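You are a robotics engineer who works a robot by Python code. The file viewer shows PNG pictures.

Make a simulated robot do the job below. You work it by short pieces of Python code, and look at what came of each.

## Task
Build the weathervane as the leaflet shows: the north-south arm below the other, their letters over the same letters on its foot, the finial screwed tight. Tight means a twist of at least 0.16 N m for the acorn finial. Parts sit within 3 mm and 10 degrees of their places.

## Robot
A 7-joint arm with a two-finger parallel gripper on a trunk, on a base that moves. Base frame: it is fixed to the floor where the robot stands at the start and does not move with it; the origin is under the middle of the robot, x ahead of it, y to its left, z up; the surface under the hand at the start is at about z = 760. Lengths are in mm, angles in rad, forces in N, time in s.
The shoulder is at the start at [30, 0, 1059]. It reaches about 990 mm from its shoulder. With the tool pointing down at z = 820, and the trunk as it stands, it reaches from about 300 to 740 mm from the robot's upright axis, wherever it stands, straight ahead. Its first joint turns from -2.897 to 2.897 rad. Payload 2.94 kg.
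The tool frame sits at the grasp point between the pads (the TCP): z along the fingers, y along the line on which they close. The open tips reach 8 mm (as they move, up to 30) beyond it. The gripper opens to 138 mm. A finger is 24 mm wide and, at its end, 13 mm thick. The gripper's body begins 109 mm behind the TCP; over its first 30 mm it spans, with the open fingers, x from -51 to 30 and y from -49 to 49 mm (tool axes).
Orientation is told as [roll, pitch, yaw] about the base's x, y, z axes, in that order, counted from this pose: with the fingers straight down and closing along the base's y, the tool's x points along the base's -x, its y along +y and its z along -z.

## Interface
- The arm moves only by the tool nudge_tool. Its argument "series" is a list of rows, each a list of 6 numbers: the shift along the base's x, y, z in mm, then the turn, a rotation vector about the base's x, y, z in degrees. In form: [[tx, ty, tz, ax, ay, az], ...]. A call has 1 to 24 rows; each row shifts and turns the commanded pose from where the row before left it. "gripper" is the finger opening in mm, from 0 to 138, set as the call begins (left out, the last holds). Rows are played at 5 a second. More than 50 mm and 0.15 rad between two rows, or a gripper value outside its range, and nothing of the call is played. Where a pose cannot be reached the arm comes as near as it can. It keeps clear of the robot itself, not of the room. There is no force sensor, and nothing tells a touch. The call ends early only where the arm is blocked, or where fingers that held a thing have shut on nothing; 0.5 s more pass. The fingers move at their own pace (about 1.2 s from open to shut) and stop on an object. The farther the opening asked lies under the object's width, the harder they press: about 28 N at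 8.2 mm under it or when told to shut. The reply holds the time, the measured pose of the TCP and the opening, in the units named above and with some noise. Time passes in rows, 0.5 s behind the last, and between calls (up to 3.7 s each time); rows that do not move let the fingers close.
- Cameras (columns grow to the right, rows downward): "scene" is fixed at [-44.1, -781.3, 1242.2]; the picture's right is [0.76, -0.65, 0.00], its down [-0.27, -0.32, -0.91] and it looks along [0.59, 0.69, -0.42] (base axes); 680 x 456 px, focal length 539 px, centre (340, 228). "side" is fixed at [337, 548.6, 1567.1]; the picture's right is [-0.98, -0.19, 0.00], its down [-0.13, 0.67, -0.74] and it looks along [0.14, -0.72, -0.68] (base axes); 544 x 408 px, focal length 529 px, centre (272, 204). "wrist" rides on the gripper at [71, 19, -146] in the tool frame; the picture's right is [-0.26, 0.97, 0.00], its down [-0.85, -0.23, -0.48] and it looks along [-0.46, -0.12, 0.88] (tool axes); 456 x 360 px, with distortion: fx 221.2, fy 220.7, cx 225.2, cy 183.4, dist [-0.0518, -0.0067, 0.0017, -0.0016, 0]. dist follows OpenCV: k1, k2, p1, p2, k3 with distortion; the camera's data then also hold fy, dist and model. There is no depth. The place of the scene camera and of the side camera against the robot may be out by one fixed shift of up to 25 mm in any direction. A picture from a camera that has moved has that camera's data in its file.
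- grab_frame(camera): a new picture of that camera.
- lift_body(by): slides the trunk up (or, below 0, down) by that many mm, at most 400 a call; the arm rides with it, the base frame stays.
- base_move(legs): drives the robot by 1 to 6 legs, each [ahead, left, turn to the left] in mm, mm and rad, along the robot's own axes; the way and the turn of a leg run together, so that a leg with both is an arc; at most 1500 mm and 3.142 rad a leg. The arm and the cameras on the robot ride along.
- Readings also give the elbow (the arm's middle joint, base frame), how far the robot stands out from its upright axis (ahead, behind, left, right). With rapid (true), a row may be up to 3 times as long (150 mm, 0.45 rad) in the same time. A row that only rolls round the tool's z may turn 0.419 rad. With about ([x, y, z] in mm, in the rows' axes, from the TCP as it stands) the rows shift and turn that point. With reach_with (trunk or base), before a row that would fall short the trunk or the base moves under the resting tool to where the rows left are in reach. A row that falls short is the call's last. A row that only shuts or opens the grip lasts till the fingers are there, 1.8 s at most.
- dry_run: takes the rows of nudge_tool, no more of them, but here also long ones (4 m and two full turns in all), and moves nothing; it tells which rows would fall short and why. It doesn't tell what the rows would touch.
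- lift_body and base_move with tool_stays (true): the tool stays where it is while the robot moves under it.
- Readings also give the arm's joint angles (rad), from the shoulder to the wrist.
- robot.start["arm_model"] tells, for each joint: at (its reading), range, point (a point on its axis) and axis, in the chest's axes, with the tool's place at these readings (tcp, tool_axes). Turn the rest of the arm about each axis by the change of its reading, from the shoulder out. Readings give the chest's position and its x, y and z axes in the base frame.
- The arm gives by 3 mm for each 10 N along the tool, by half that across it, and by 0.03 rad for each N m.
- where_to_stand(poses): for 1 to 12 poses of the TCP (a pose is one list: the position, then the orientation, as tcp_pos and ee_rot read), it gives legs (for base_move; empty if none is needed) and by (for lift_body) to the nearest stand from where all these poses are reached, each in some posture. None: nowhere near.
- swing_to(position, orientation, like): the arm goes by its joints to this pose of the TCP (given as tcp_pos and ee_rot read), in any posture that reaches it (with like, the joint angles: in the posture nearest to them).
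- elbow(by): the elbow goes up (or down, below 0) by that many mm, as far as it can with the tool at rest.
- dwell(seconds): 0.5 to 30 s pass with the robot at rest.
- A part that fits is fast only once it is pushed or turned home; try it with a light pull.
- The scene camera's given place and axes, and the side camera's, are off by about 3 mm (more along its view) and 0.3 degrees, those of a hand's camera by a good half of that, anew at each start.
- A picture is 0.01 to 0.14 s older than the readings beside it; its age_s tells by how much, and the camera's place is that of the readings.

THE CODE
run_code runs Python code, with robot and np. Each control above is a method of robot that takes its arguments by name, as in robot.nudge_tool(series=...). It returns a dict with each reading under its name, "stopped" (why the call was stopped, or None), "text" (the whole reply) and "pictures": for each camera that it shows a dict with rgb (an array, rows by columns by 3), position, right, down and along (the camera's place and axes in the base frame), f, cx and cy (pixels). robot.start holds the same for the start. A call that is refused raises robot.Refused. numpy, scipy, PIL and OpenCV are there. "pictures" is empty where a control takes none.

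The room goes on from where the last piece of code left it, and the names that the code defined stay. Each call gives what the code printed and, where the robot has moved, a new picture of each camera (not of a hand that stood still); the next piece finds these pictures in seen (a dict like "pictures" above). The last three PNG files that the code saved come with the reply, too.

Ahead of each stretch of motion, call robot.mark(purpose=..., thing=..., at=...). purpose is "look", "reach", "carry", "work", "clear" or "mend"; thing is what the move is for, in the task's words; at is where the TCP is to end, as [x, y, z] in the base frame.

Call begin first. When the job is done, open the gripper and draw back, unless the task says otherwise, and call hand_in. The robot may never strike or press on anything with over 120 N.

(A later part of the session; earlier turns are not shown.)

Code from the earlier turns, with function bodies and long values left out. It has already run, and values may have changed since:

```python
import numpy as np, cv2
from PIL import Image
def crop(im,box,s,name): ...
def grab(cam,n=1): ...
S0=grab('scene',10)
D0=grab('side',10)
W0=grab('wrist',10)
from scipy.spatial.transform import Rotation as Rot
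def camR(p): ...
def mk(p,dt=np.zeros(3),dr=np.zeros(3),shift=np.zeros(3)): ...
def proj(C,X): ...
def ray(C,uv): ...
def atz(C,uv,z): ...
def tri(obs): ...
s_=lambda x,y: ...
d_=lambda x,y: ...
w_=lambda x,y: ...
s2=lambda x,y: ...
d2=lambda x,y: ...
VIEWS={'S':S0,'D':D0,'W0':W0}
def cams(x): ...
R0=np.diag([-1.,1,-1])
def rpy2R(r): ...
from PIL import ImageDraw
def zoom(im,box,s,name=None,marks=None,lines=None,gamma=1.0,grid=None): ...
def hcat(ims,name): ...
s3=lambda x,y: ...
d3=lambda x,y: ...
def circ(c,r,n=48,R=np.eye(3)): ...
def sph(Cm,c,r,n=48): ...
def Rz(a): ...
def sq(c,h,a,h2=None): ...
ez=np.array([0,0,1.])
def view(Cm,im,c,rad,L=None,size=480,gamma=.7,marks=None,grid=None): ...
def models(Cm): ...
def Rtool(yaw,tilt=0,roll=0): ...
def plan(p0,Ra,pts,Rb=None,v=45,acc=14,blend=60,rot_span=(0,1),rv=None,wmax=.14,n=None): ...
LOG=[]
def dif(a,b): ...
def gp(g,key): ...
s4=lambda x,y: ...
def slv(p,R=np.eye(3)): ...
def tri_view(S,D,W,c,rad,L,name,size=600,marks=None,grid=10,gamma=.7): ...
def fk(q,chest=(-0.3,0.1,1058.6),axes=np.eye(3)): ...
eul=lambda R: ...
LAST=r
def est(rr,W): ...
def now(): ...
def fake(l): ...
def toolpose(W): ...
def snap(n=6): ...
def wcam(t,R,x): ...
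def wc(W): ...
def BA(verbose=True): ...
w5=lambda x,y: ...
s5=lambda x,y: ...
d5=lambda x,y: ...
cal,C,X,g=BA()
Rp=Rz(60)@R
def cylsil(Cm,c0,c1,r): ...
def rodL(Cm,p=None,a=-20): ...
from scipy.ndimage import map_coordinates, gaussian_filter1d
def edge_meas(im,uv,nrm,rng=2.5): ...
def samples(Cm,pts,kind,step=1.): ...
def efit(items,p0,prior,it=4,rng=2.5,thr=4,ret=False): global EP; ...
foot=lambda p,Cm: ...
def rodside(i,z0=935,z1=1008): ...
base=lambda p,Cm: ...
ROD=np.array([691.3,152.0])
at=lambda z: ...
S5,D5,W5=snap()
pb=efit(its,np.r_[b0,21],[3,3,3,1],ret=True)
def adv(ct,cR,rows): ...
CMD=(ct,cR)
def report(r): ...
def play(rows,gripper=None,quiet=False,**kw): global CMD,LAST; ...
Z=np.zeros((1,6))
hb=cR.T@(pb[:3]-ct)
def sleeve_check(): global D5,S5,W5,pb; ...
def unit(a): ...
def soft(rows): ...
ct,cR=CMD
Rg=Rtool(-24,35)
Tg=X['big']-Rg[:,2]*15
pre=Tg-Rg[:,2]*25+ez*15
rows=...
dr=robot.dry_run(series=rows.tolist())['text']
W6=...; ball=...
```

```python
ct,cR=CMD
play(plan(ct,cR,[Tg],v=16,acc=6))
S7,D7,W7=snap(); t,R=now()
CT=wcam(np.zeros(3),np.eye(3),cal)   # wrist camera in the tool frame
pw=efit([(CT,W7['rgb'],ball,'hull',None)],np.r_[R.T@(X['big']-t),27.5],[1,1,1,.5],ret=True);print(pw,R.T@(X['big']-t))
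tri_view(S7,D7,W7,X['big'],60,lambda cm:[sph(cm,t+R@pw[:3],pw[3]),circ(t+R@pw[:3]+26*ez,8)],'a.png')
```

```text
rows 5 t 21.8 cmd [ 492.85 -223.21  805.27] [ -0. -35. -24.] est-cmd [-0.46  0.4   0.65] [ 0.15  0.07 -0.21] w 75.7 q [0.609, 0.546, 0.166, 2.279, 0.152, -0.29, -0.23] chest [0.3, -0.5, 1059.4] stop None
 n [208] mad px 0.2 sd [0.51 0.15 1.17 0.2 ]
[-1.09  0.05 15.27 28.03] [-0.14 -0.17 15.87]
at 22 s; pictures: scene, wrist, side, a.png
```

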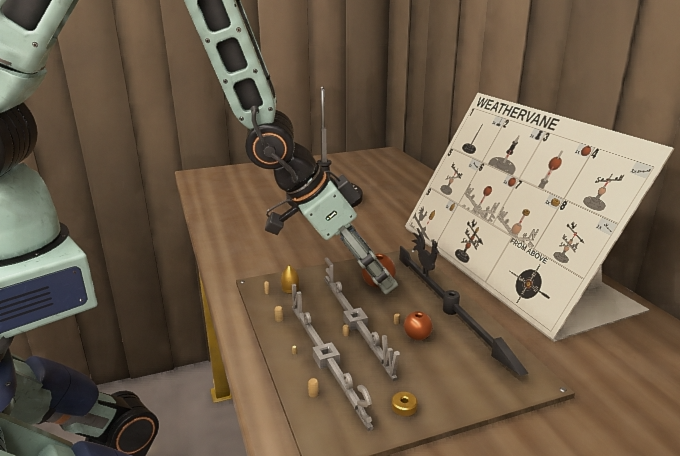

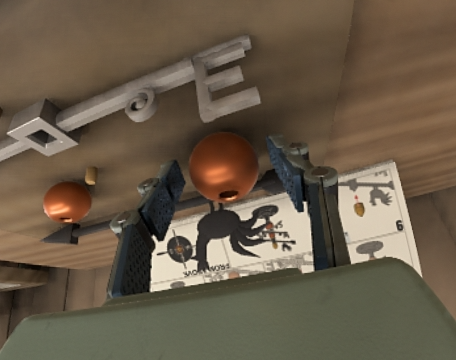

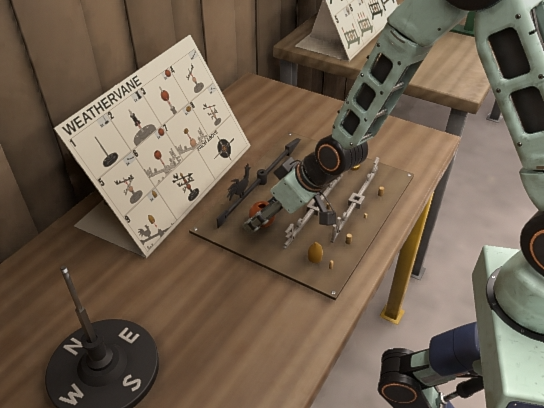

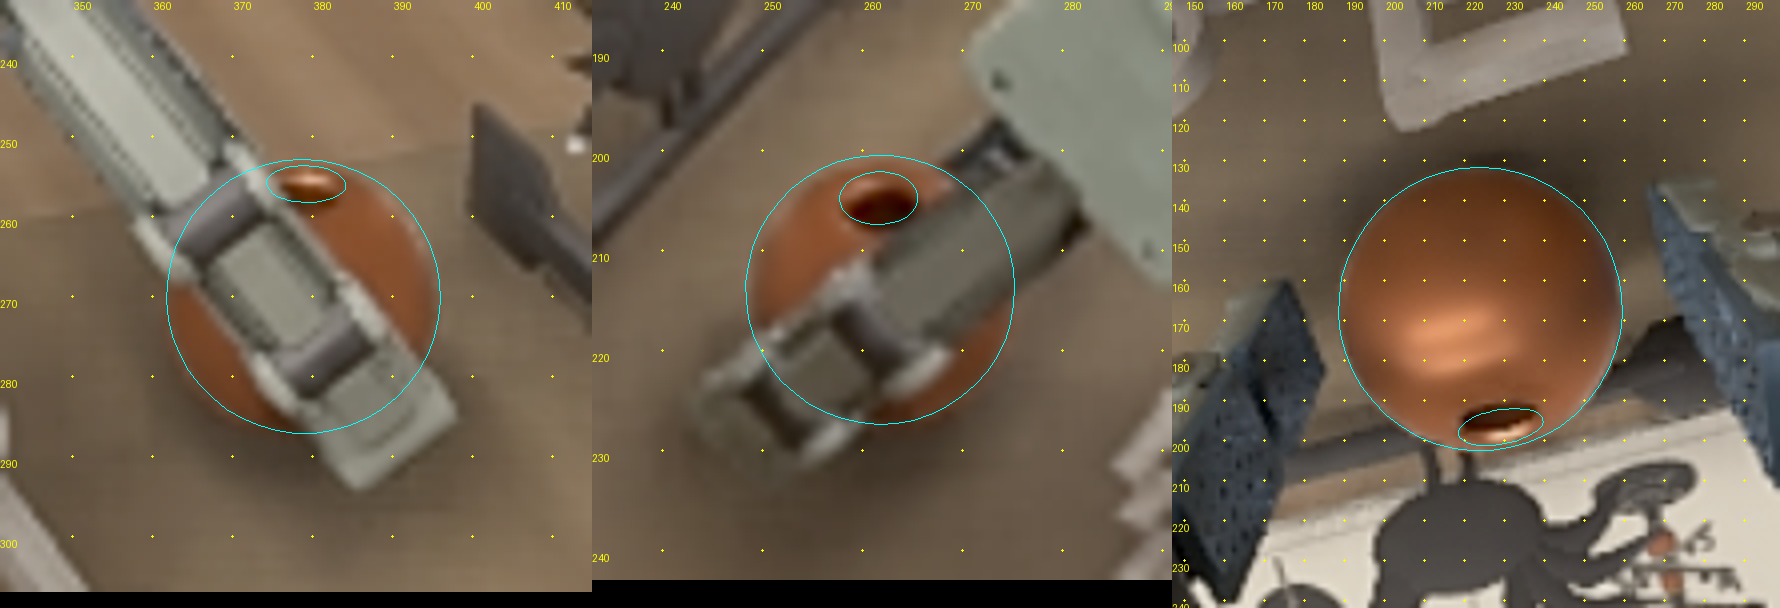

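```python
r=play(Z,gripper=42)
S8,D8,W8=snap(); t,R=now()
hc=R.T@(X['big']+[0,0,.7]-t); print(hc); hc[1]=0
if 50<r['width']<58:
    ct,cR=CMD; Rp=Rz(36)@R; Tp=at(1016.5+26+9)-Rp@hc
    rows=soft(plan(ct,cR,[ct+ez*110-unit(-24)*8,Tp+np.array([-60,-120,15]),Tp],Rp,blend=[70,90],rot_span=(.1,.9),v=47,acc=11))
    dr=robot.dry_run(series=rows.tolist())['text'];print(len(rows),dr)
    if 'every row' in dr:
        robot.mark(purpose='carry',thing='large ball',at=(at(874)-Rp@hc).round(1).tolist())
        play(rows)
        S9,D9,W9=snap(); t,R=now(); c0=t+R@hc
        pc=efit([(C['S'],S9['rgb'],ball,'hull',None),(C['D'],D9['rgb'],ball,'hull',None)],np.r_[c0,28],[2,2,2,.3],ret=True);print(c0,pc)
        tri_view(S9,D9,W9,pc[:3]-10*ez,55,lambda cm:[sph(cm,pc[:3],pc[3]),circ(pc[:3]+26*ez,8)]+rodL(cm,at(1016.5))[:3],'a.png')
        hcat([zoom(w['rgb'],(175,120,275,215),6,grid=10) for w in(W7,W8,W9)],'b.png')
```

```text
rows 1 t 22.5 cmd [ 492.85 -223.21  805.27] [ -0. -35. -24.] est-cmd [-1.18  0.    0.06] [ 0.11  0.12 -0.26] w 55.1 q [0.609, 0.546, 0.164, 2.281, 0.152, -0.291, -0.23] chest [0.4, -0.5, 1059.5] stop None
[-1.29  0.51 15.09]
17 every row is in reach
rows 17 t 26.3 cmd [ 681.82  150.02 1063.15] [  0.06 -34.85  11.7 ] est-cmd [ 1.93 -0.8  -0.17] [-0.14 -0.01 -0.46] w 55.1 q [-0.03, 0.421, 0.274, 1.515, -0.241, 0.621, 0.202] chest [0.6, -0.4, 1059.4] stop None
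 n [73, 116] mad px 0.32 sd [0.1  0.12 0.12 0.05]
[ 693.25  151.1  1051.33] [ 693.62  150.92 1051.56   27.51]
at 26 s; pictures: scene, wrist, side, a.png, b.png
```

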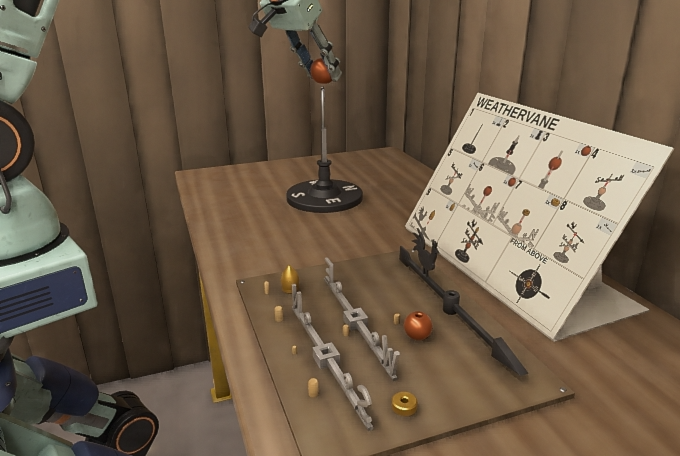

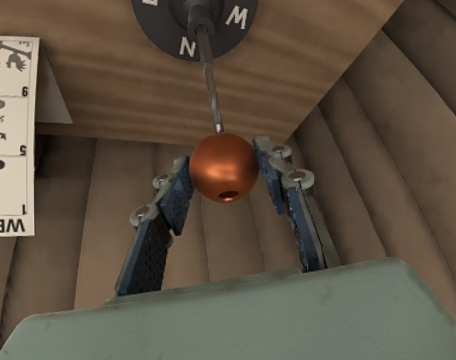

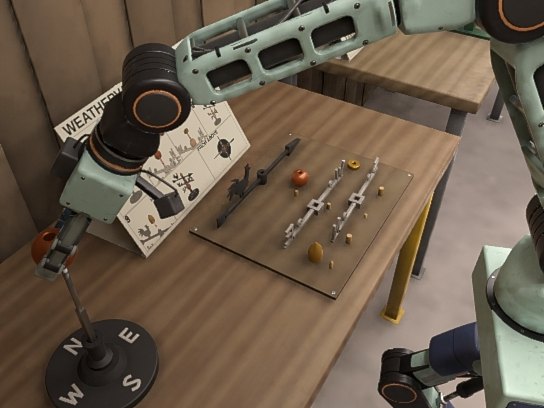

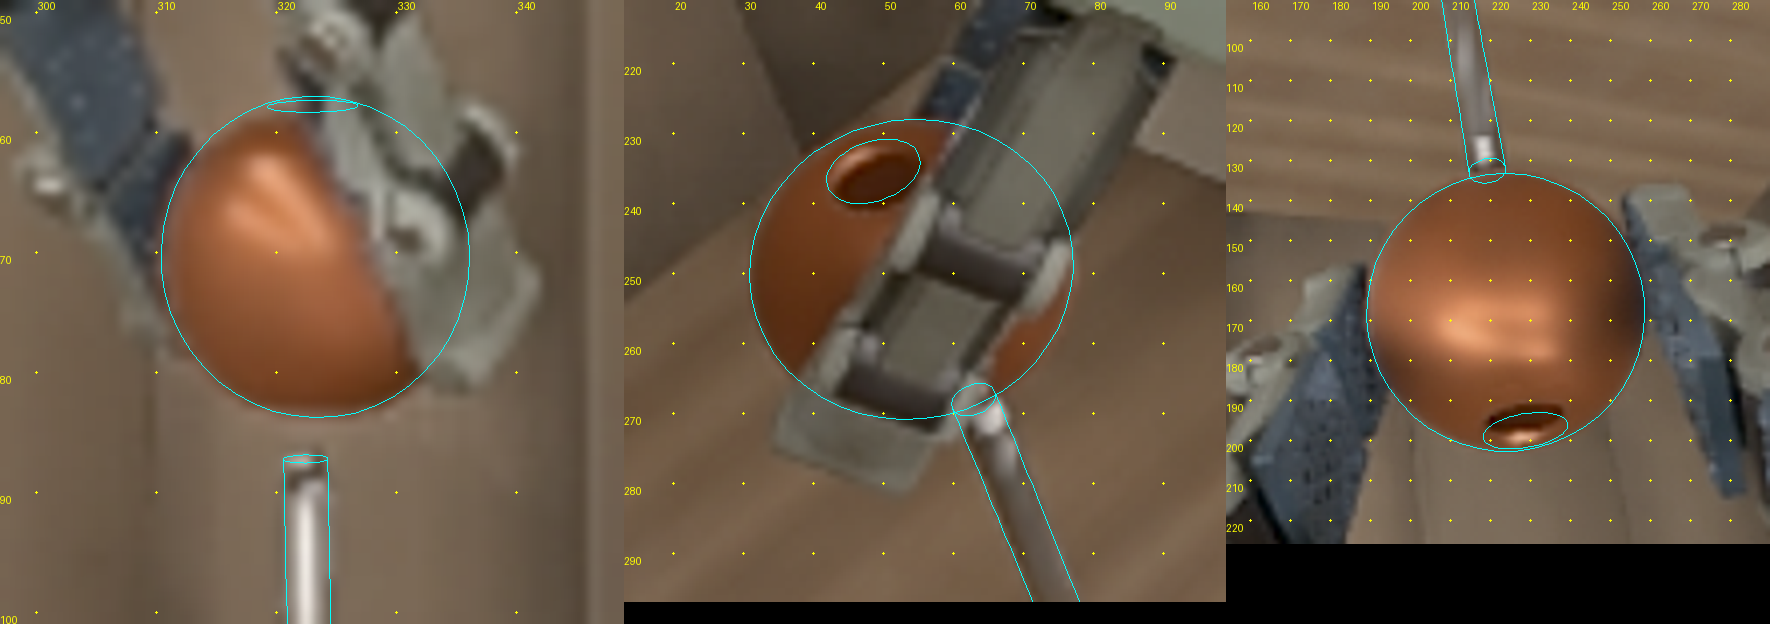

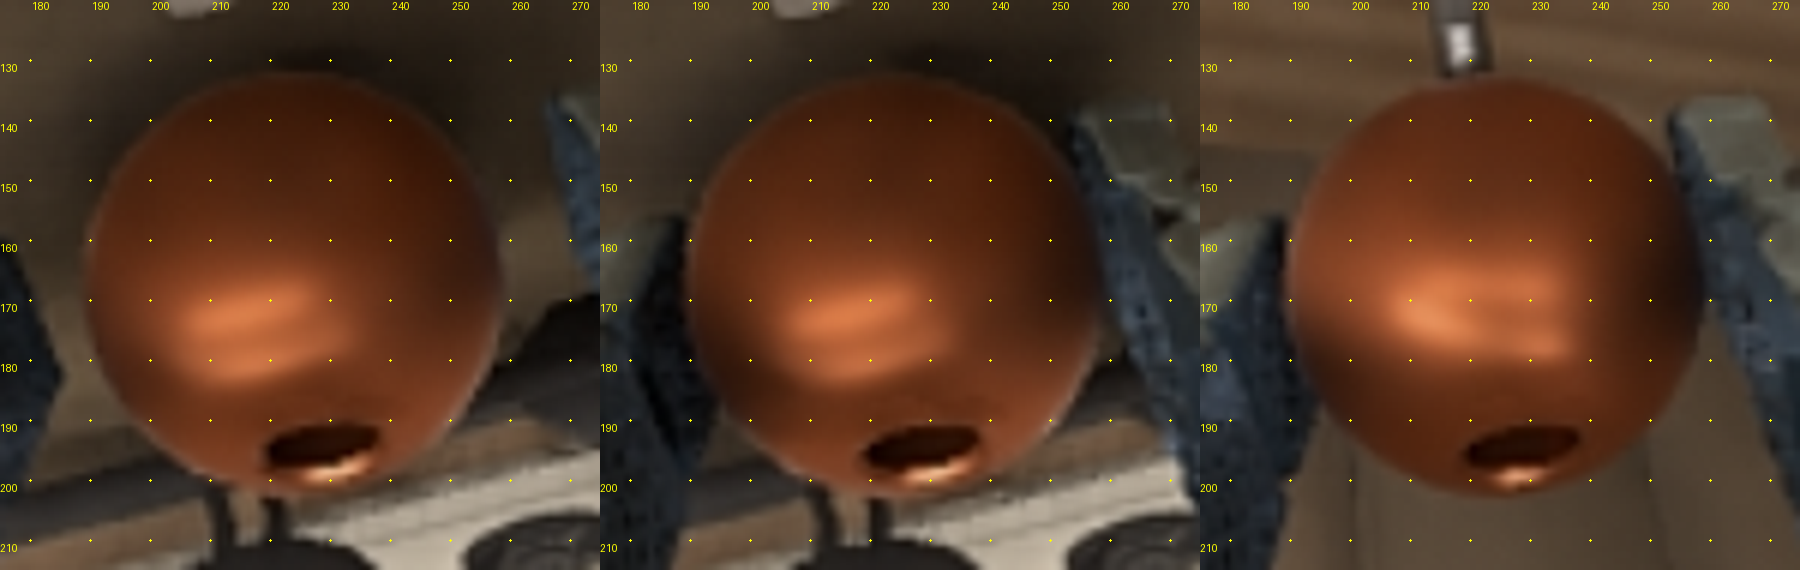

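```python
ct,cR=CMD
play(plan(ct,cR,[ct+[-.8,.5,-7],ct+[-.8,.5,930.5+26-1051.5]],v=22,acc=7,blend=3))
def ball_check(rad=27.7,hh=26,hr=8):
    global S9,D9,W9,pc
    S9,D9,W9=snap(); t,R=now(); c0=t+R@hc
    def red(im):
        def m(u,n):
            def rr(q):
                v=np.stack([map_coordinates(im[...,c].astype(float),[q[:,1]-.5,q[:,0]-.5],order=1) for c in range(3)],-1);return v[:,0]/(v[:,1]+3)
            return (rr(u-2*n)>1.55)&(np.abs(n[:,1])<.97)
        return m
    pc=efit([(C['S'],S9['rgb'],ball,'hull',red(S9['rgb'])),(C['D'],D9['rgb'],ball,'hull',red(D9['rgb']))],np.r_[c0,rad],[2,2,2,.1],ret=True,rng=2);print('pred',c0,'seen',pc)
    tri_view(S9,D9,W9,pc[:3]-10*ez,55,lambda cm:[sph(cm,pc[:3],pc[3]),circ(pc[:3]+hh*ez,hr)]+rodL(cm,at(1016.5))[:9],'a.png')
ball_check()
```

```text
rows 7 t 28.1 cmd [681.02 150.52 968.15] [  0.06 -34.85  11.7 ] est-cmd [ 2.42 -0.1   1.44] [-0.15 -0.05 -0.39] w 55.1 q [-0.087, 0.513, 0.199, 1.651, -0.307, 0.391, 0.279] chest [0.7, -0.5, 1059.4] stop None
 n [40, 48] mad px 0.13 sd [0.12 0.13 0.16 0.06]
pred [692.94 152.31 957.94] seen [693.28 151.78 956.39  27.71]
at 28 s; pictures: scene, wrist, side, a.png
```

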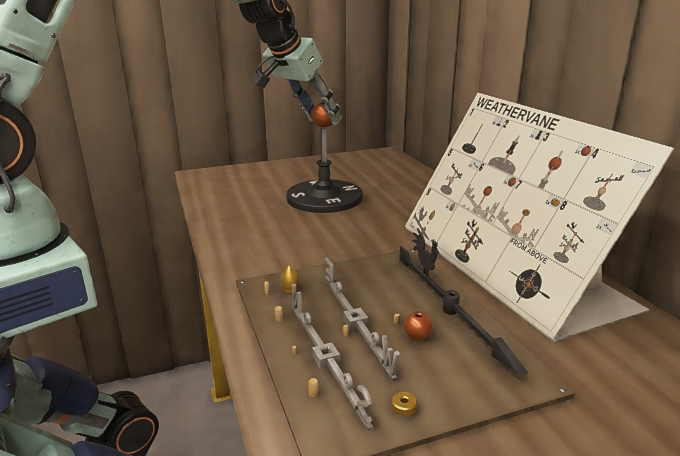

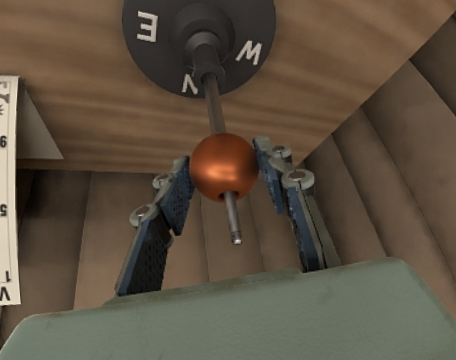

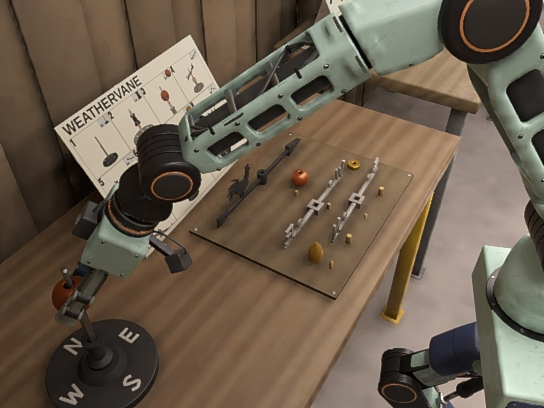

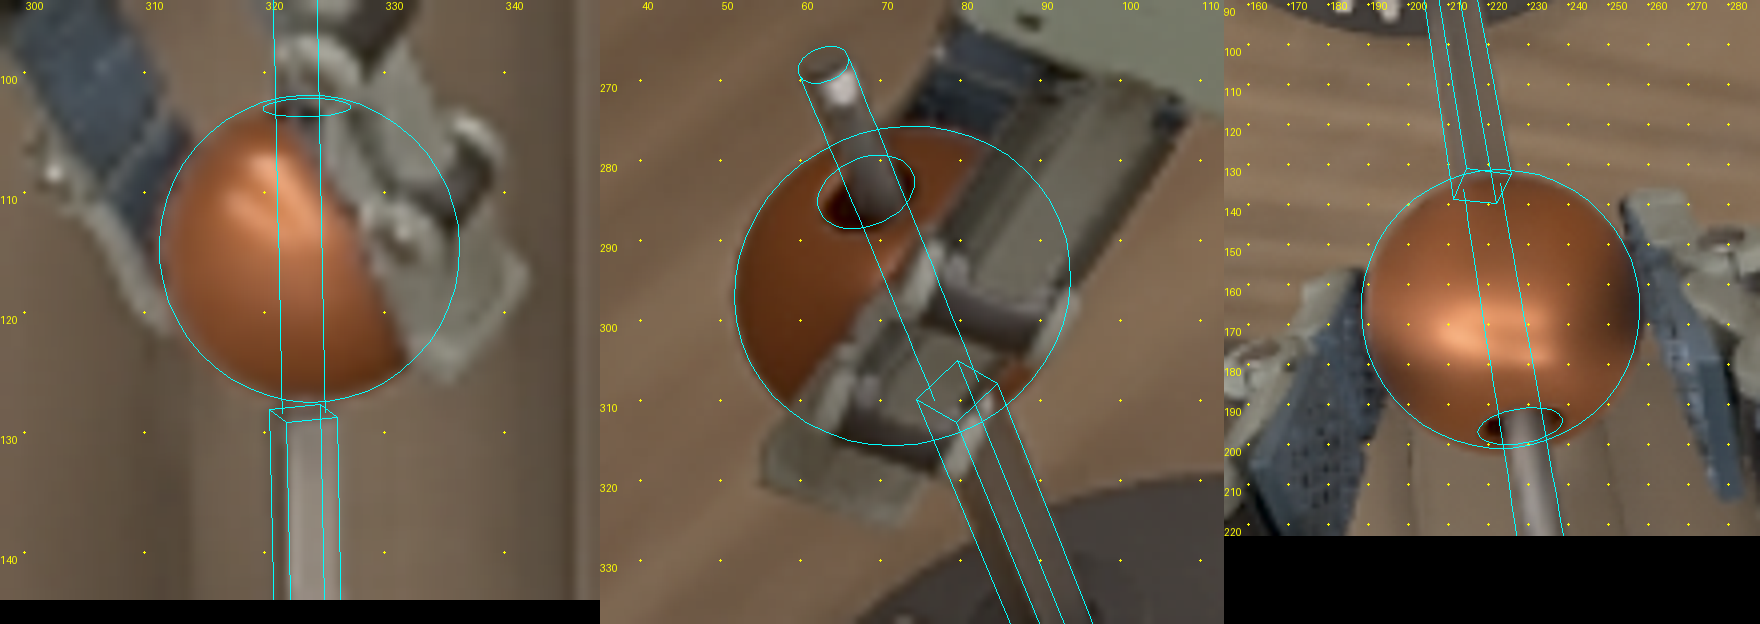

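```python
play([[-1.1,.2,-1,0,0,0],[-.7,.1,-1.5,0,0,0],[0,0,-2,0,0,0],[0,0,-3,0,0,0],[0,0,-3,0,0,0],[0,0,-2,0,0,0]])
ball_check()
```

```text
rows 6 t 29.5 cmd [679.22 150.82 955.65] [  0.06 -34.85  11.7 ] est-cmd [ 0.73 -0.86  0.65] [-0.18  0.02 -0.4 ] w 55.1 q [-0.099, 0.522, 0.183, 1.676, -0.316, 0.358, 0.293] chest [0.6, -0.5, 1059.4] stop None
 n [40, 45] mad px 0.15 sd [0.11 0.12 0.15 0.06]
pred [689.44 151.84 944.64] seen [689.87 152.02 944.15  27.7 ]
at 30 s; pictures: scene, wrist, side, a.png
```

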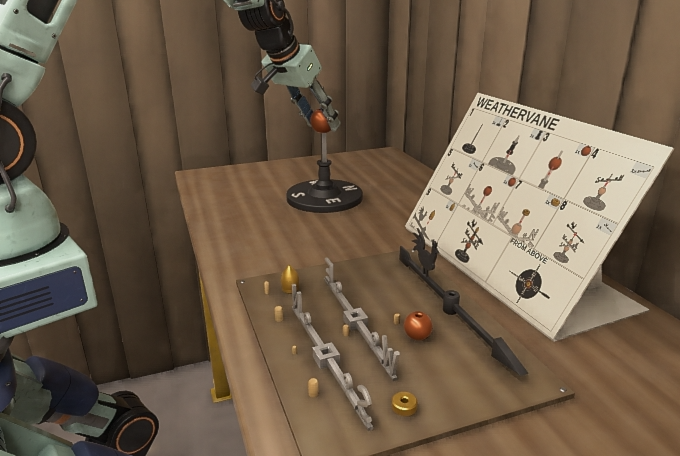

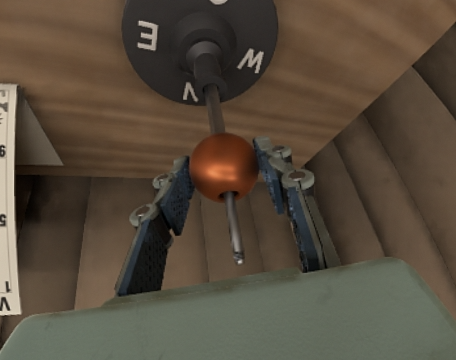

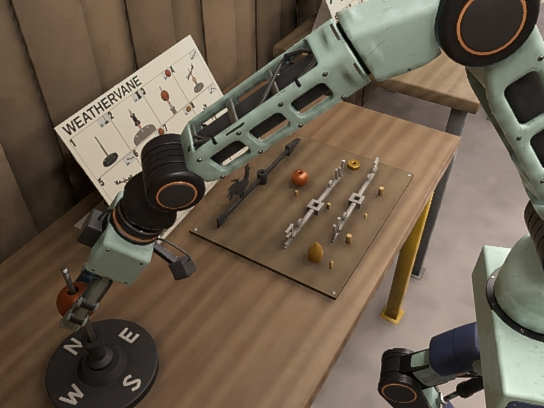

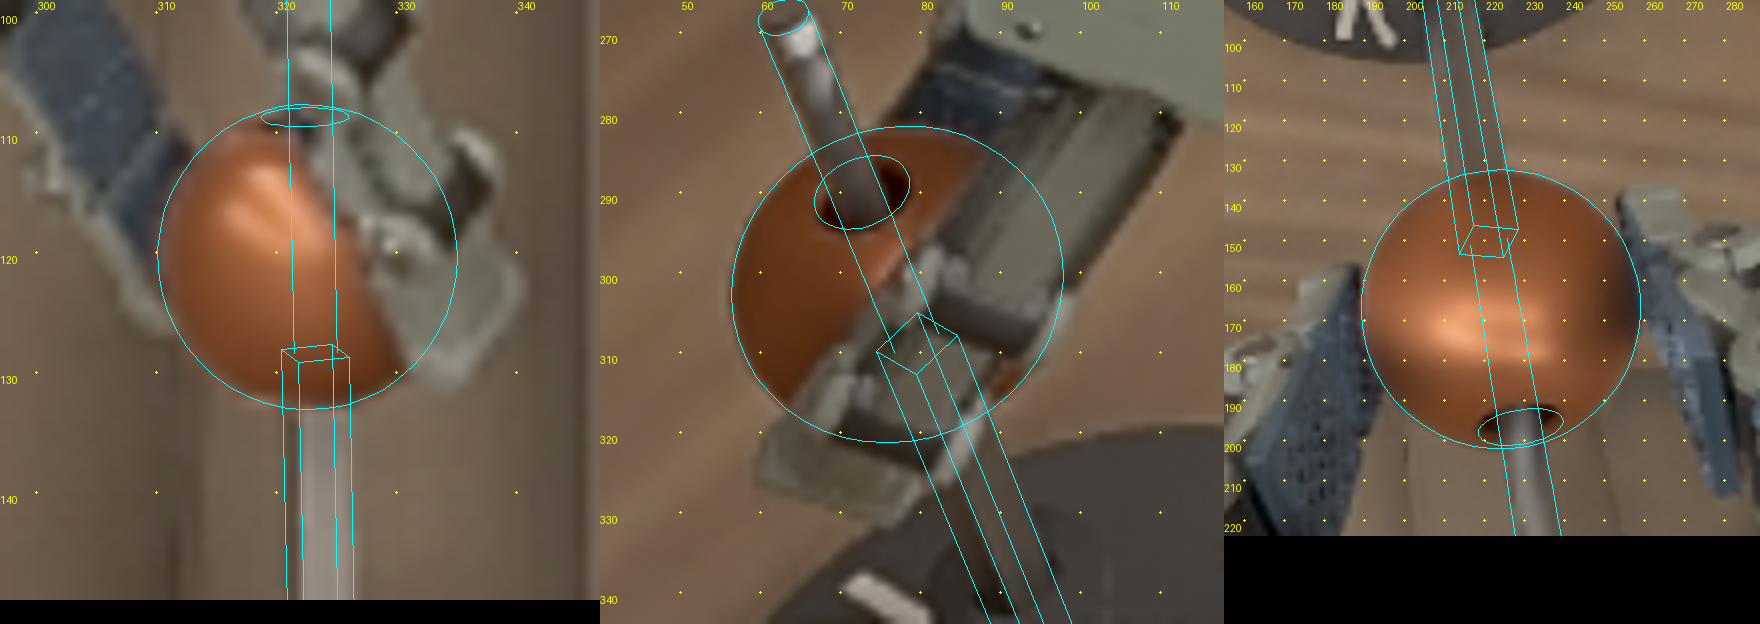

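```python
ct,cR=CMD
play(plan(ct,cR,[ct+[.9,0,-6],ct+[.9,0,873.6-944.2]],v=13,acc=4,blend=3))
ball_check()
for l in LOG[5:]:
    rr=l[1];ct,cR=l[2];a,b=fk(rr['joint angles'],rr['chest position'],rr['chest axes']);a0,_=fk(rr['joint angles'])
    print(rr['time'],'fk-cmd',a-ct,'armonly',a0-ct,'read',rr['tcp_pos']-ct,rr['chest position'],Rot.from_matrix(np.array(rr['chest axes']).T).as_rotvec()*1000,rr['robot x, y, heading'])
```

```text
rows 8 t 31.3 cmd [680.12 150.82 885.05] [  0.06 -34.85  11.7 ] est-cmd [0.23 0.18 1.54] [-0.09 -0.03 -0.31] w 55.1 q [-0.173, 0.628, 0.086, 1.721, -0.351, 0.197, 0.351] chest [0.3, -0.6, 1059.5] stop None
 n [37, 41] mad px 0.17 sd [0.13 0.15 0.18 0.09]
pred [689.85 152.91 874.94] seen [690.77 152.42 874.77  27.55]
13.1 fk-cmd [ 0.29 -0.1  -0.22] armonly [ 0.2  -0.19 -0.24] read [1.76 0.08 0.69] [-0.2, 0.2, 1058.7] [-0.1  0.1  0. ] [1.5, 1.9, 0.0]
15.8 fk-cmd [-1.83 -0.17  0.97] armonly [-0.9  -0.24  0.86] read [-1.64 -0.22  1.69] [-1.4, 0.1, 1058.1] [ 0.  -0.9  0.1] [1.5, 1.9, 0.0]
16.8 fk-cmd [ 0.28 -1.44 -1.65] armonly [-0.42 -0.84 -2.45] read [ 0.96 -1.52 -2.01] [0.4, -0.5, 1059.4] [0. 0. 0.] [1.5, 1.9, 0.0]
20.3 fk-cmd [-1.94 -1.14  1.07] armonly [-2.64 -0.54  0.17] read [-2.45 -1.32  0.56] [0.4, -0.5, 1059.5] [0. 0. 0.] [1.5, 1.9, 0.0]
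21.8 fk-cmd [0.45 0.56 1.44] armonly [-0.18  1.16  0.59] read [-1.85  0.21  0.83] [0.3, -0.5, 1059.4] [ 0.  -0.1  0. ] [1.5, 1.9, 0.0]
22.5 fk-cmd [-0.78 -0.05  0.96] armonly [-1.48  0.55  0.06] read [-1.95  0.31 -0.47] [0.4, -0.5, 1059.5] [0. 0. 0.] [1.5, 1.9, 0.0]
26.3 fk-cmd [ 2.32 -1.72  0.17] armonly [ 1.42 -1.22 -0.41] read [ 1.68  0.08 -0.35] [0.6, -0.4, 1059.4] [-0.1  0.3  0. ] [1.5, 1.9, 0.0]
28.1 fk-cmd [ 2.67 -0.15  1.18] armonly [1.69 0.45 0.59] read [ 2.28 -0.32  2.05] [0.7, -0.5, 1059.4] [0.  0.3 0. ] [1.5, 1.9, 0.0]
29.5 fk-cmd [ 0.93 -0.9   0.62] armonly [ 0.05 -0.3  -0.05] read [ 0.68 -0.72  1.15] [0.6, -0.5, 1059.4] [0.  0.2 0. ] [1.5, 1.9, 0.0]
31.3 fk-cmd [ 0.58 -0.31  2.04] armonly [-0.04  0.38  1.06] read [1.18 0.88 1.85] [0.3, -0.6, 1059.5] [ 0.1 -0.1  0. ] [1.5, 1.9, 0.0]
at 31 s; pictures: scene, wrist, side, a.png
```

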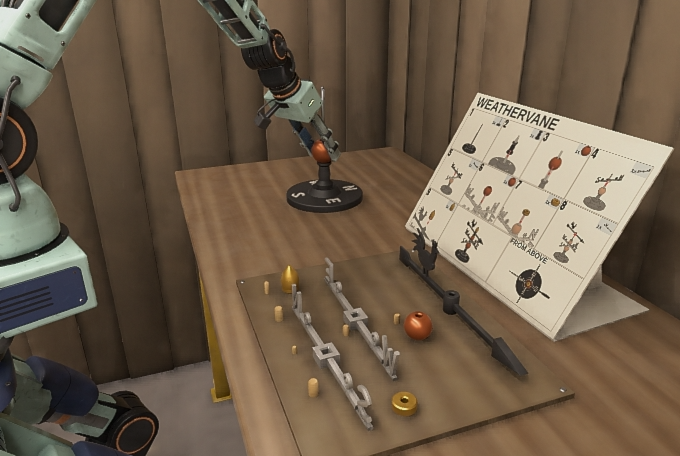

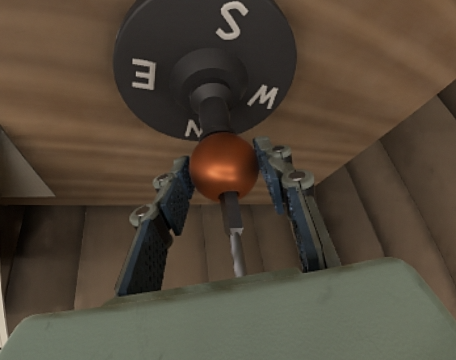

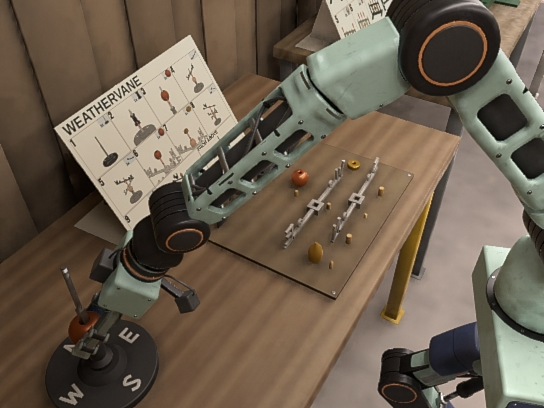

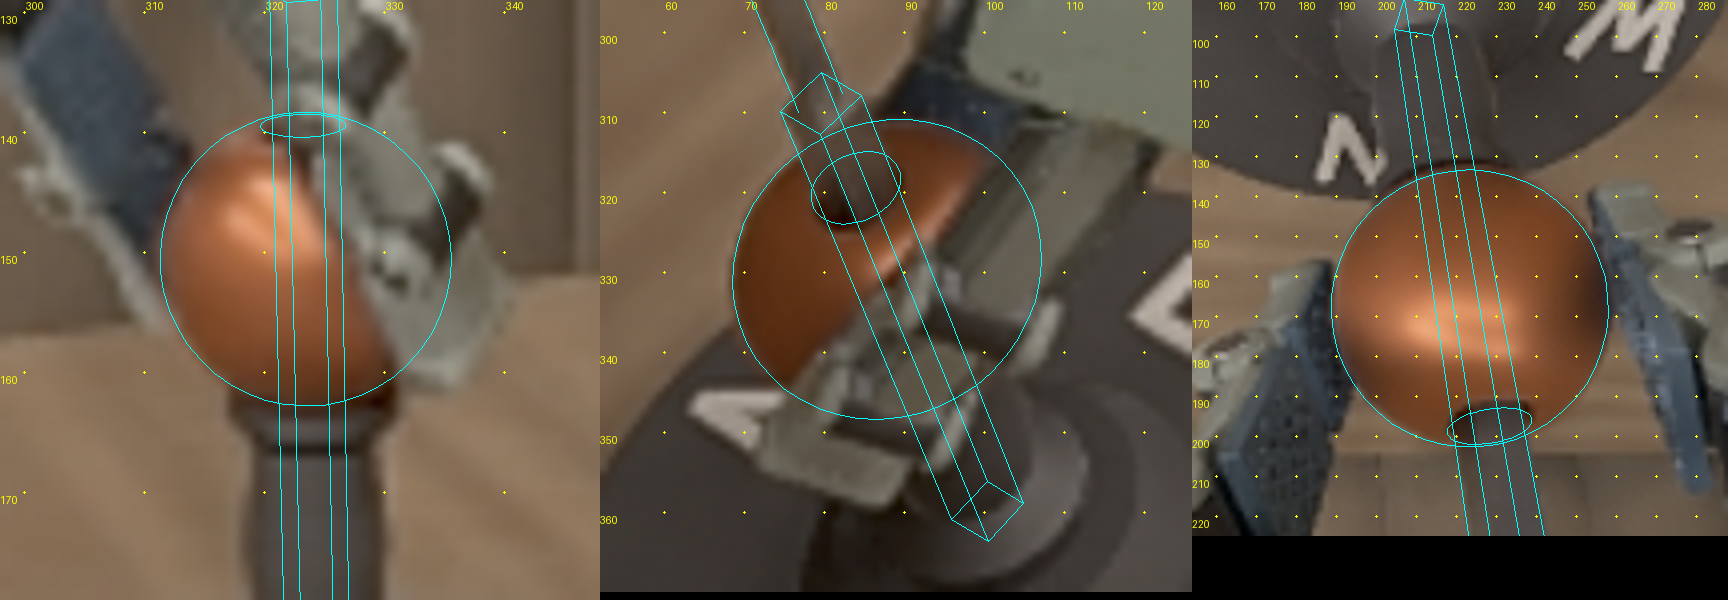

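```python
def ortho(Cm,im,c,ang,hx,hy,s=5,gamma=.7,lines=True):
    xs=(np.arange(2*hx*s)+.5)/s-hx; ys=hy-(np.arange(2*hy*s)+.5)/s
    P=np.asarray(c)+xs[None,:,None]*unit(ang)+ys[:,None,None]*unit(ang+90)
    uv=(proj(Cm,P)-.5).astype(np.float32)
    o=cv2.remap(im,uv[...,0],uv[...,1],cv2.INTER_CUBIC); o=Image.fromarray((255*(o/255.)**gamma).astype(np.uint8))
    if lines:
        d=ImageDraw.Draw(o); d.line([0,hy*s,2*hx*s,hy*s],fill=(0,255,255)); d.line([hx*s,0,hx*s,2*hy*s],fill=(0,255,255))
    return o
def vcat(ims,name):
    o=Image.new('RGB',(max(i.width for i in ims),sum(i.height for i in ims)));y=0
    for i in ims:o.paste(i,(0,y));y+=i.height
    o.save(name)
vcat([ortho(C[k],VIEWS[k]['rgb'],X[n]-ez*8,a,150,22) for n,a in(('NS',72),('EW',71)) for k in('S','D','W0')],'a.png')
vcat([ortho(cm,v['rgb'],X['arrow']-ez*15,71,170,25) for cm,v in((C['S'],S0),(C['D'],D0),(C['W0'],W0),(wc(W6),W6))],'b.png')
hcat([ortho(cm,v['rgb'],at(774),-20,95,95,s=3) for cm,v in((C['D'],D0),(wc(W5),W5),(wc(W9),W9))],'c.png')
```

```text
at 31 s; pictures: a.png, b.png, c.png
```

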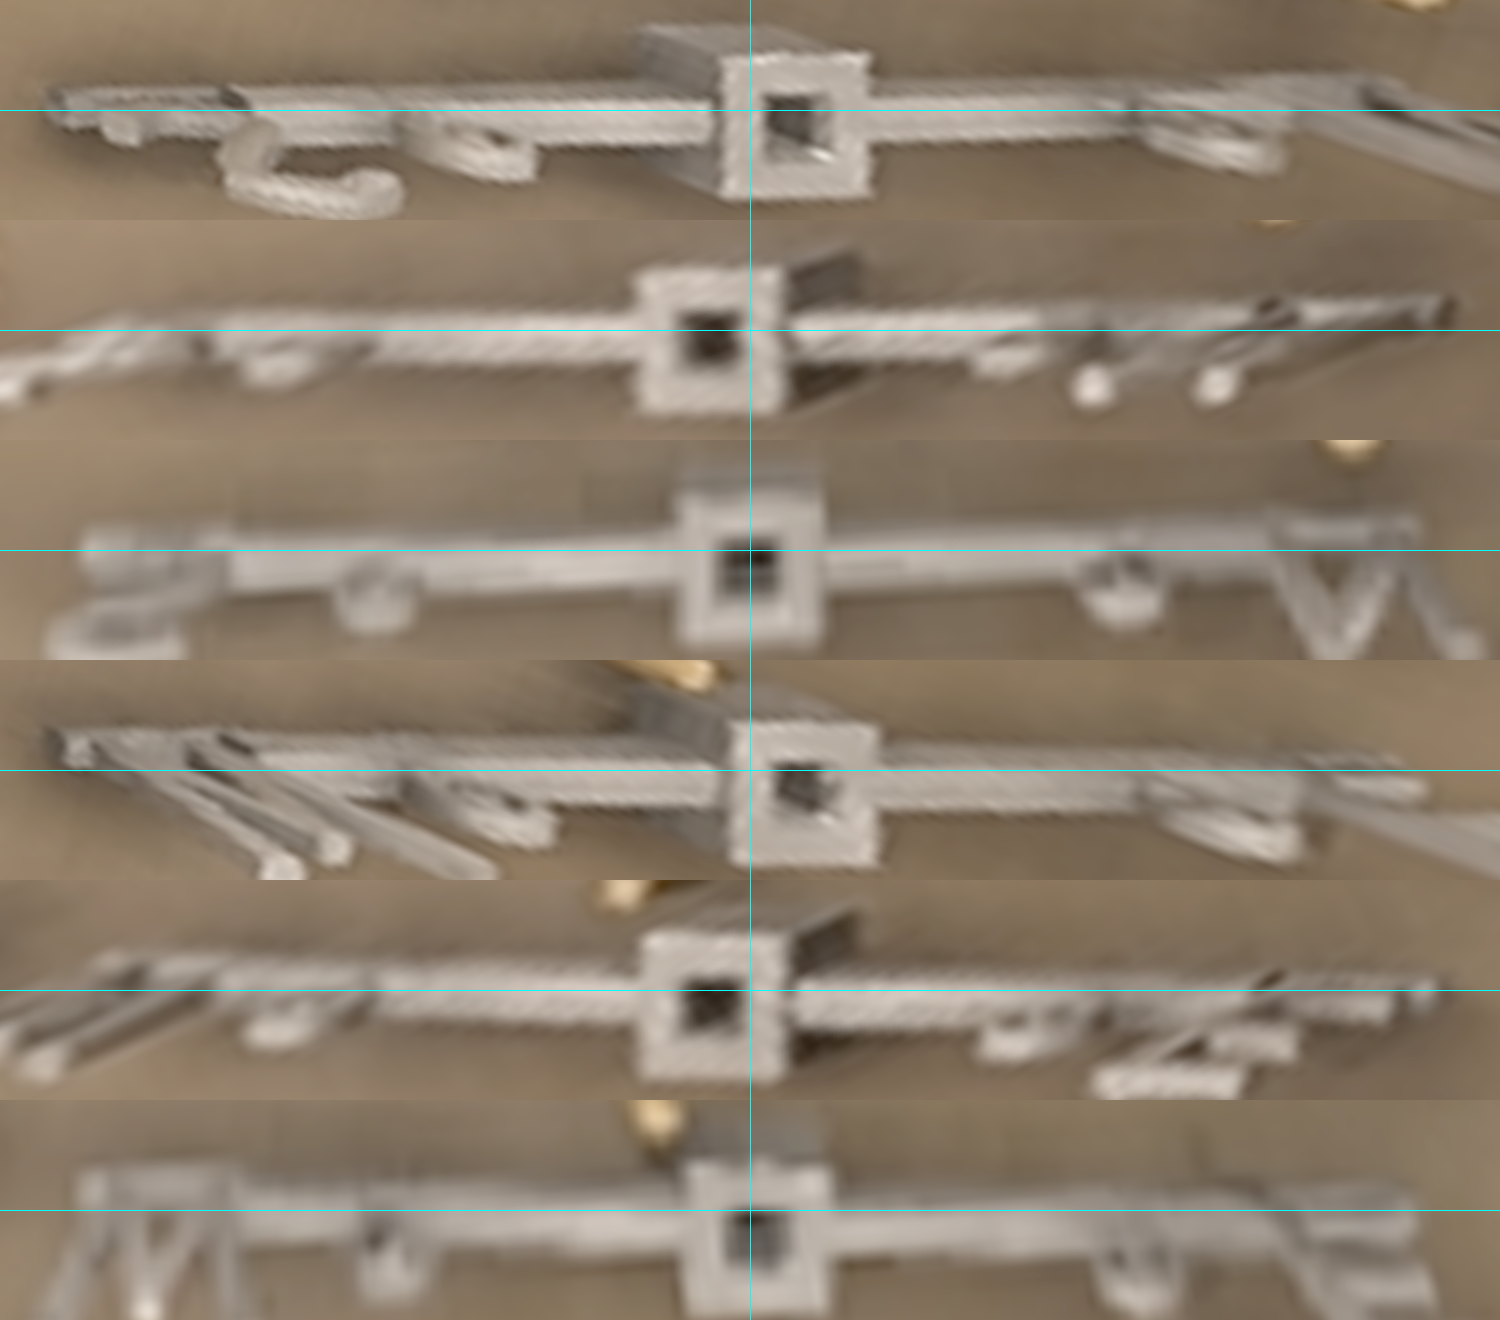

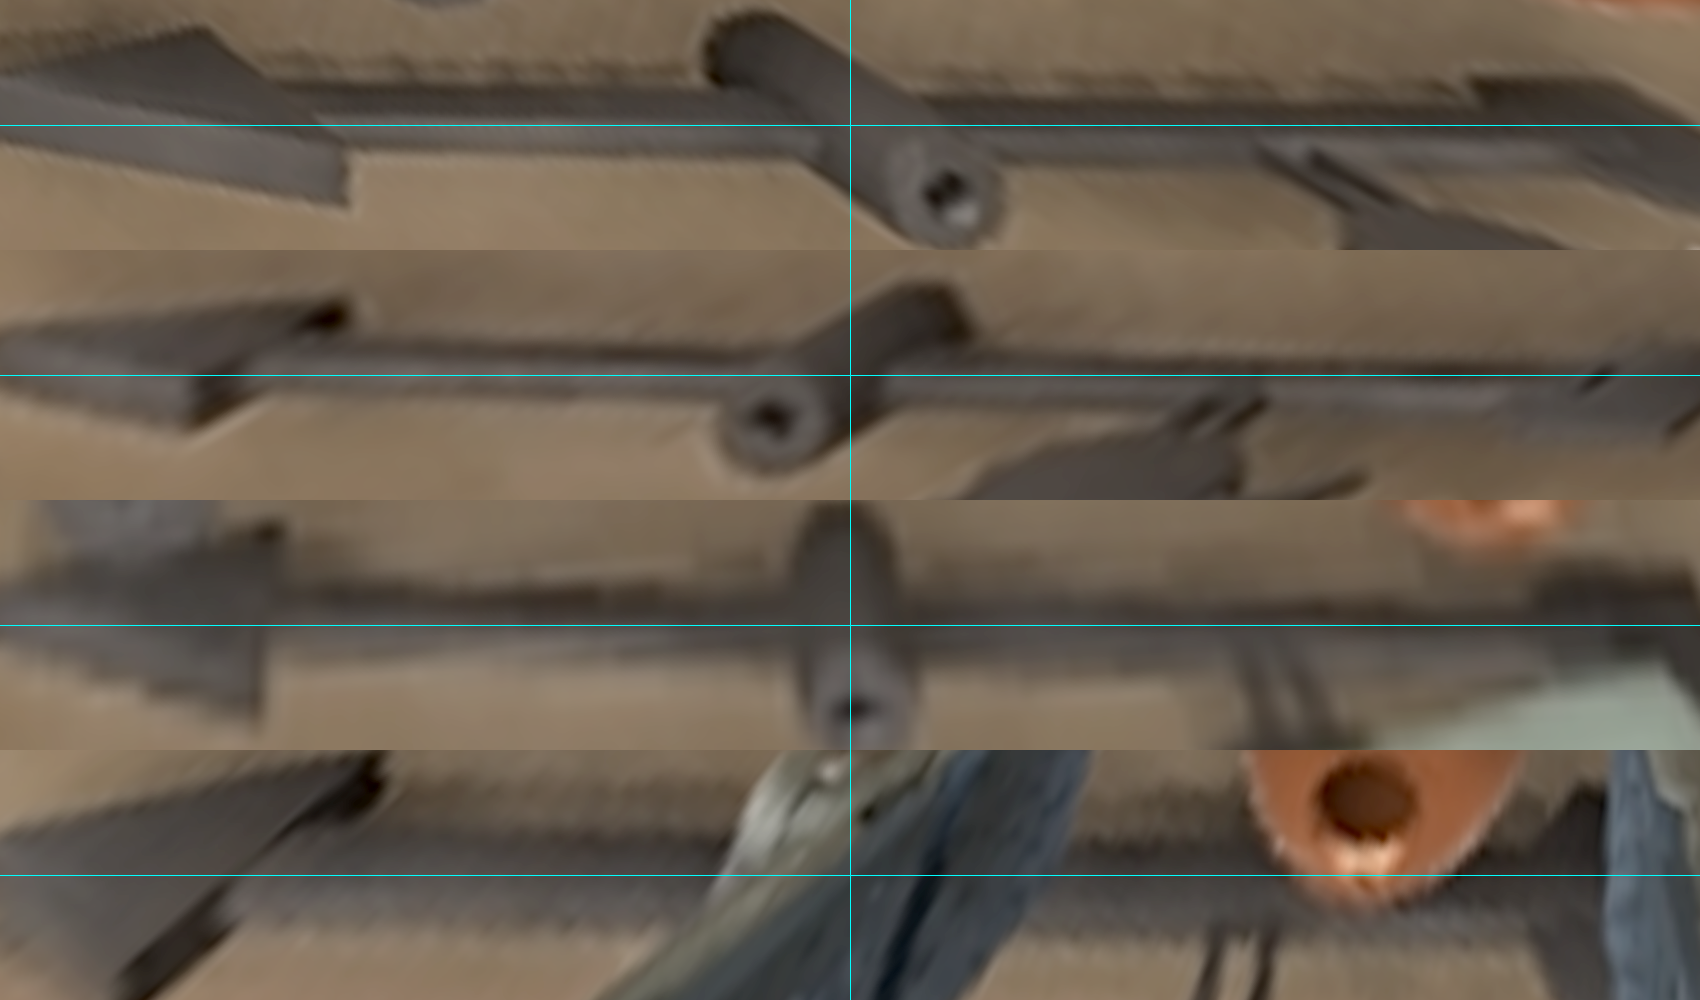

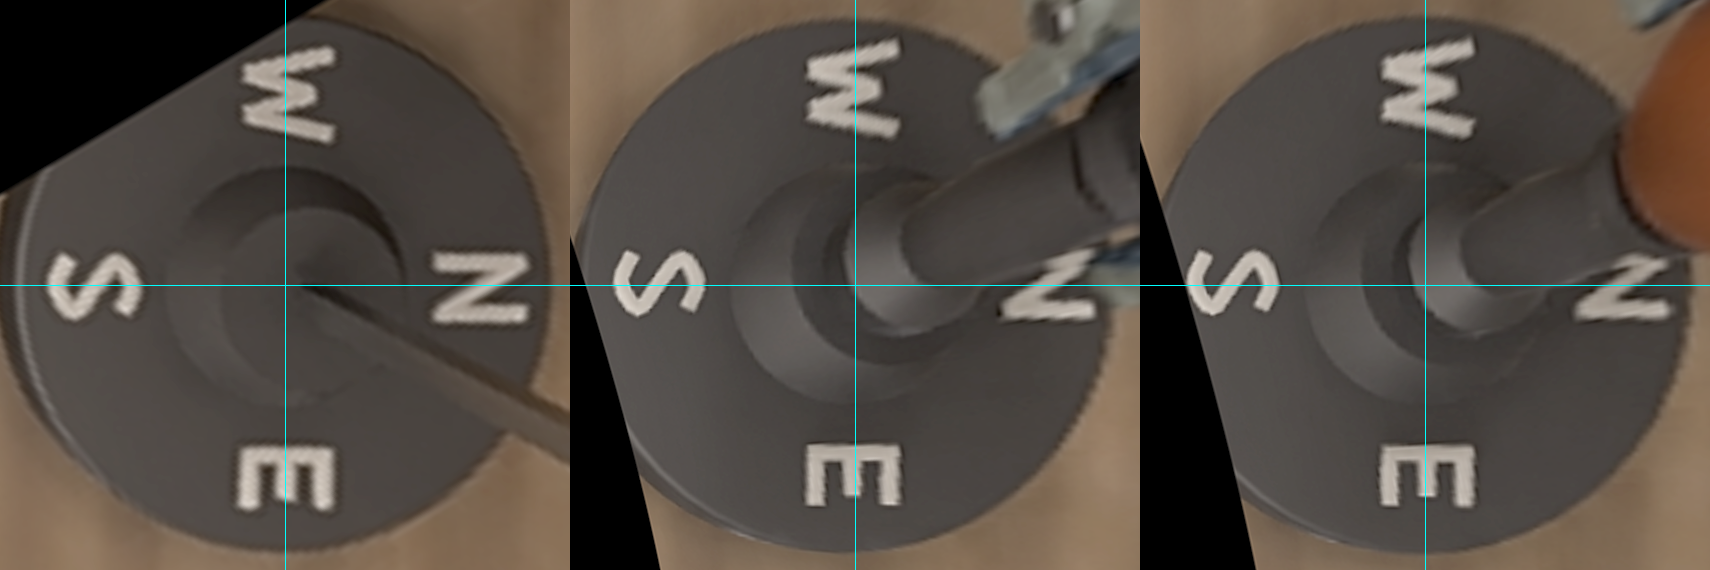

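```python
for nm,a,b in(('p1',s_(257,606),d_(1084,566)),('p2',s_(463,523),d_(863,500)),('p3',s_(668,480),d_(669,426)),('p4',s_(146,348),d_(879,846))):
    p=tri([(C['S'],a),(C['D'],b)]);print(nm,p,'NS',Rz(-72.9)@(p-X['NS']),'EW',Rz(-69.9)@(p-X['EW']),'small',p-X['small'])
ct,cR=CMD
Rg=Rtool(72.9); Tg=np.r_[X['NS'][:2],768+2.5+29.7]; pre=Tg+ez*32
r0=np.array([[0,0,-1.,0,0,0],[0,0,0,0,0,0]])
rows=np.vstack([r0,soft(plan(ct-ez,cR,[ct-unit(12)*120+ez*45,pre+ez*85,pre],Rg,blend=[50,70],rot_span=(.12,.9),acc=12))])
dr=robot.dry_run(series=rows.tolist())['text'];print(len(rows),dr)
if 'every row' in dr:
    robot.mark(purpose='clear',thing='large ball',at=(ct+rows[:6,:3].sum(0)).round(1).tolist())
    play(rows[:6],gripper=76)
    robot.mark(purpose='reach',thing='north-south arm',at=Tg.round(1).tolist())
    play(rows[6:],gripper=48)
    S6,D6,W6=snap()
    def hubL(c,a): return [sq(c,14,a),sq(c,5.5,a),sq(c-16*ez,14,a),np.array([c-8*ez-134*unit(a),c-8*ez,c-8*ez+134*unit(a)])]
    tri_view(S6,D6,W6,X['NS'],60,hubL(X['NS'],72.9),'a.png')
    hcat([view(C[k],v['rgb'],at(860),80,slv(at(847.5))+[sph(C[k],at(873.5),27.7)],size=700,gamma=.6) for k,v in(('S',S6),('D',D6))],'b.png')
```

```text
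p1 [ 287.8  -283.29  778.24] NS [32.93 33.33 -6.23] EW [-33.5  102.45  -5.87] small [-154.18   83.96   -7.59]
p2 [ 367.94 -297.58  782.9 ] NS [ 42.83 -47.46  -1.56] EW [-19.37  22.28  -1.21] small [-74.04  69.67  -2.93]
p3 [ 442.93 -325.37  782.03] NS [  38.32 -127.31   -2.44] EW [-19.7  -57.69  -2.08] small [ 0.94 41.89 -3.8 ]
p4 [ 345.06 -129.66  788.56] NS [196.6   23.78   4.1 ] EW [130.46 101.48   4.46] small [-96.92 237.6    2.73]
22 every row is in reach
rows 6 t 33.2 cmd [578.45 124.29 922.51] [ -1.04 -33.19  15.39] est-cmd [ 3.21 -2.2   0.02] [-0.03  0.09 -0.23] w 76.1 q [-0.045, 0.354, 0.194, 2.054, -0.332, 0.169, 0.26] chest [0.3, -0.6, 1059.4] stop None
rows 16 t 36.7 cmd [ 309.98 -324.56  832.2 ] [ 0.   0.  72.9] est-cmd [-1.72 -1.02 -0.58] [ 0.21  0.07 -0.22] w 47.8 q [1.335, 0.538, 0.569, 2.035, -0.443, 0.695, -1.751] chest [0.4, -0.5, 1059.3] stop None
at 37 s; pictures: scene, wrist, side, a.png, b.png
```

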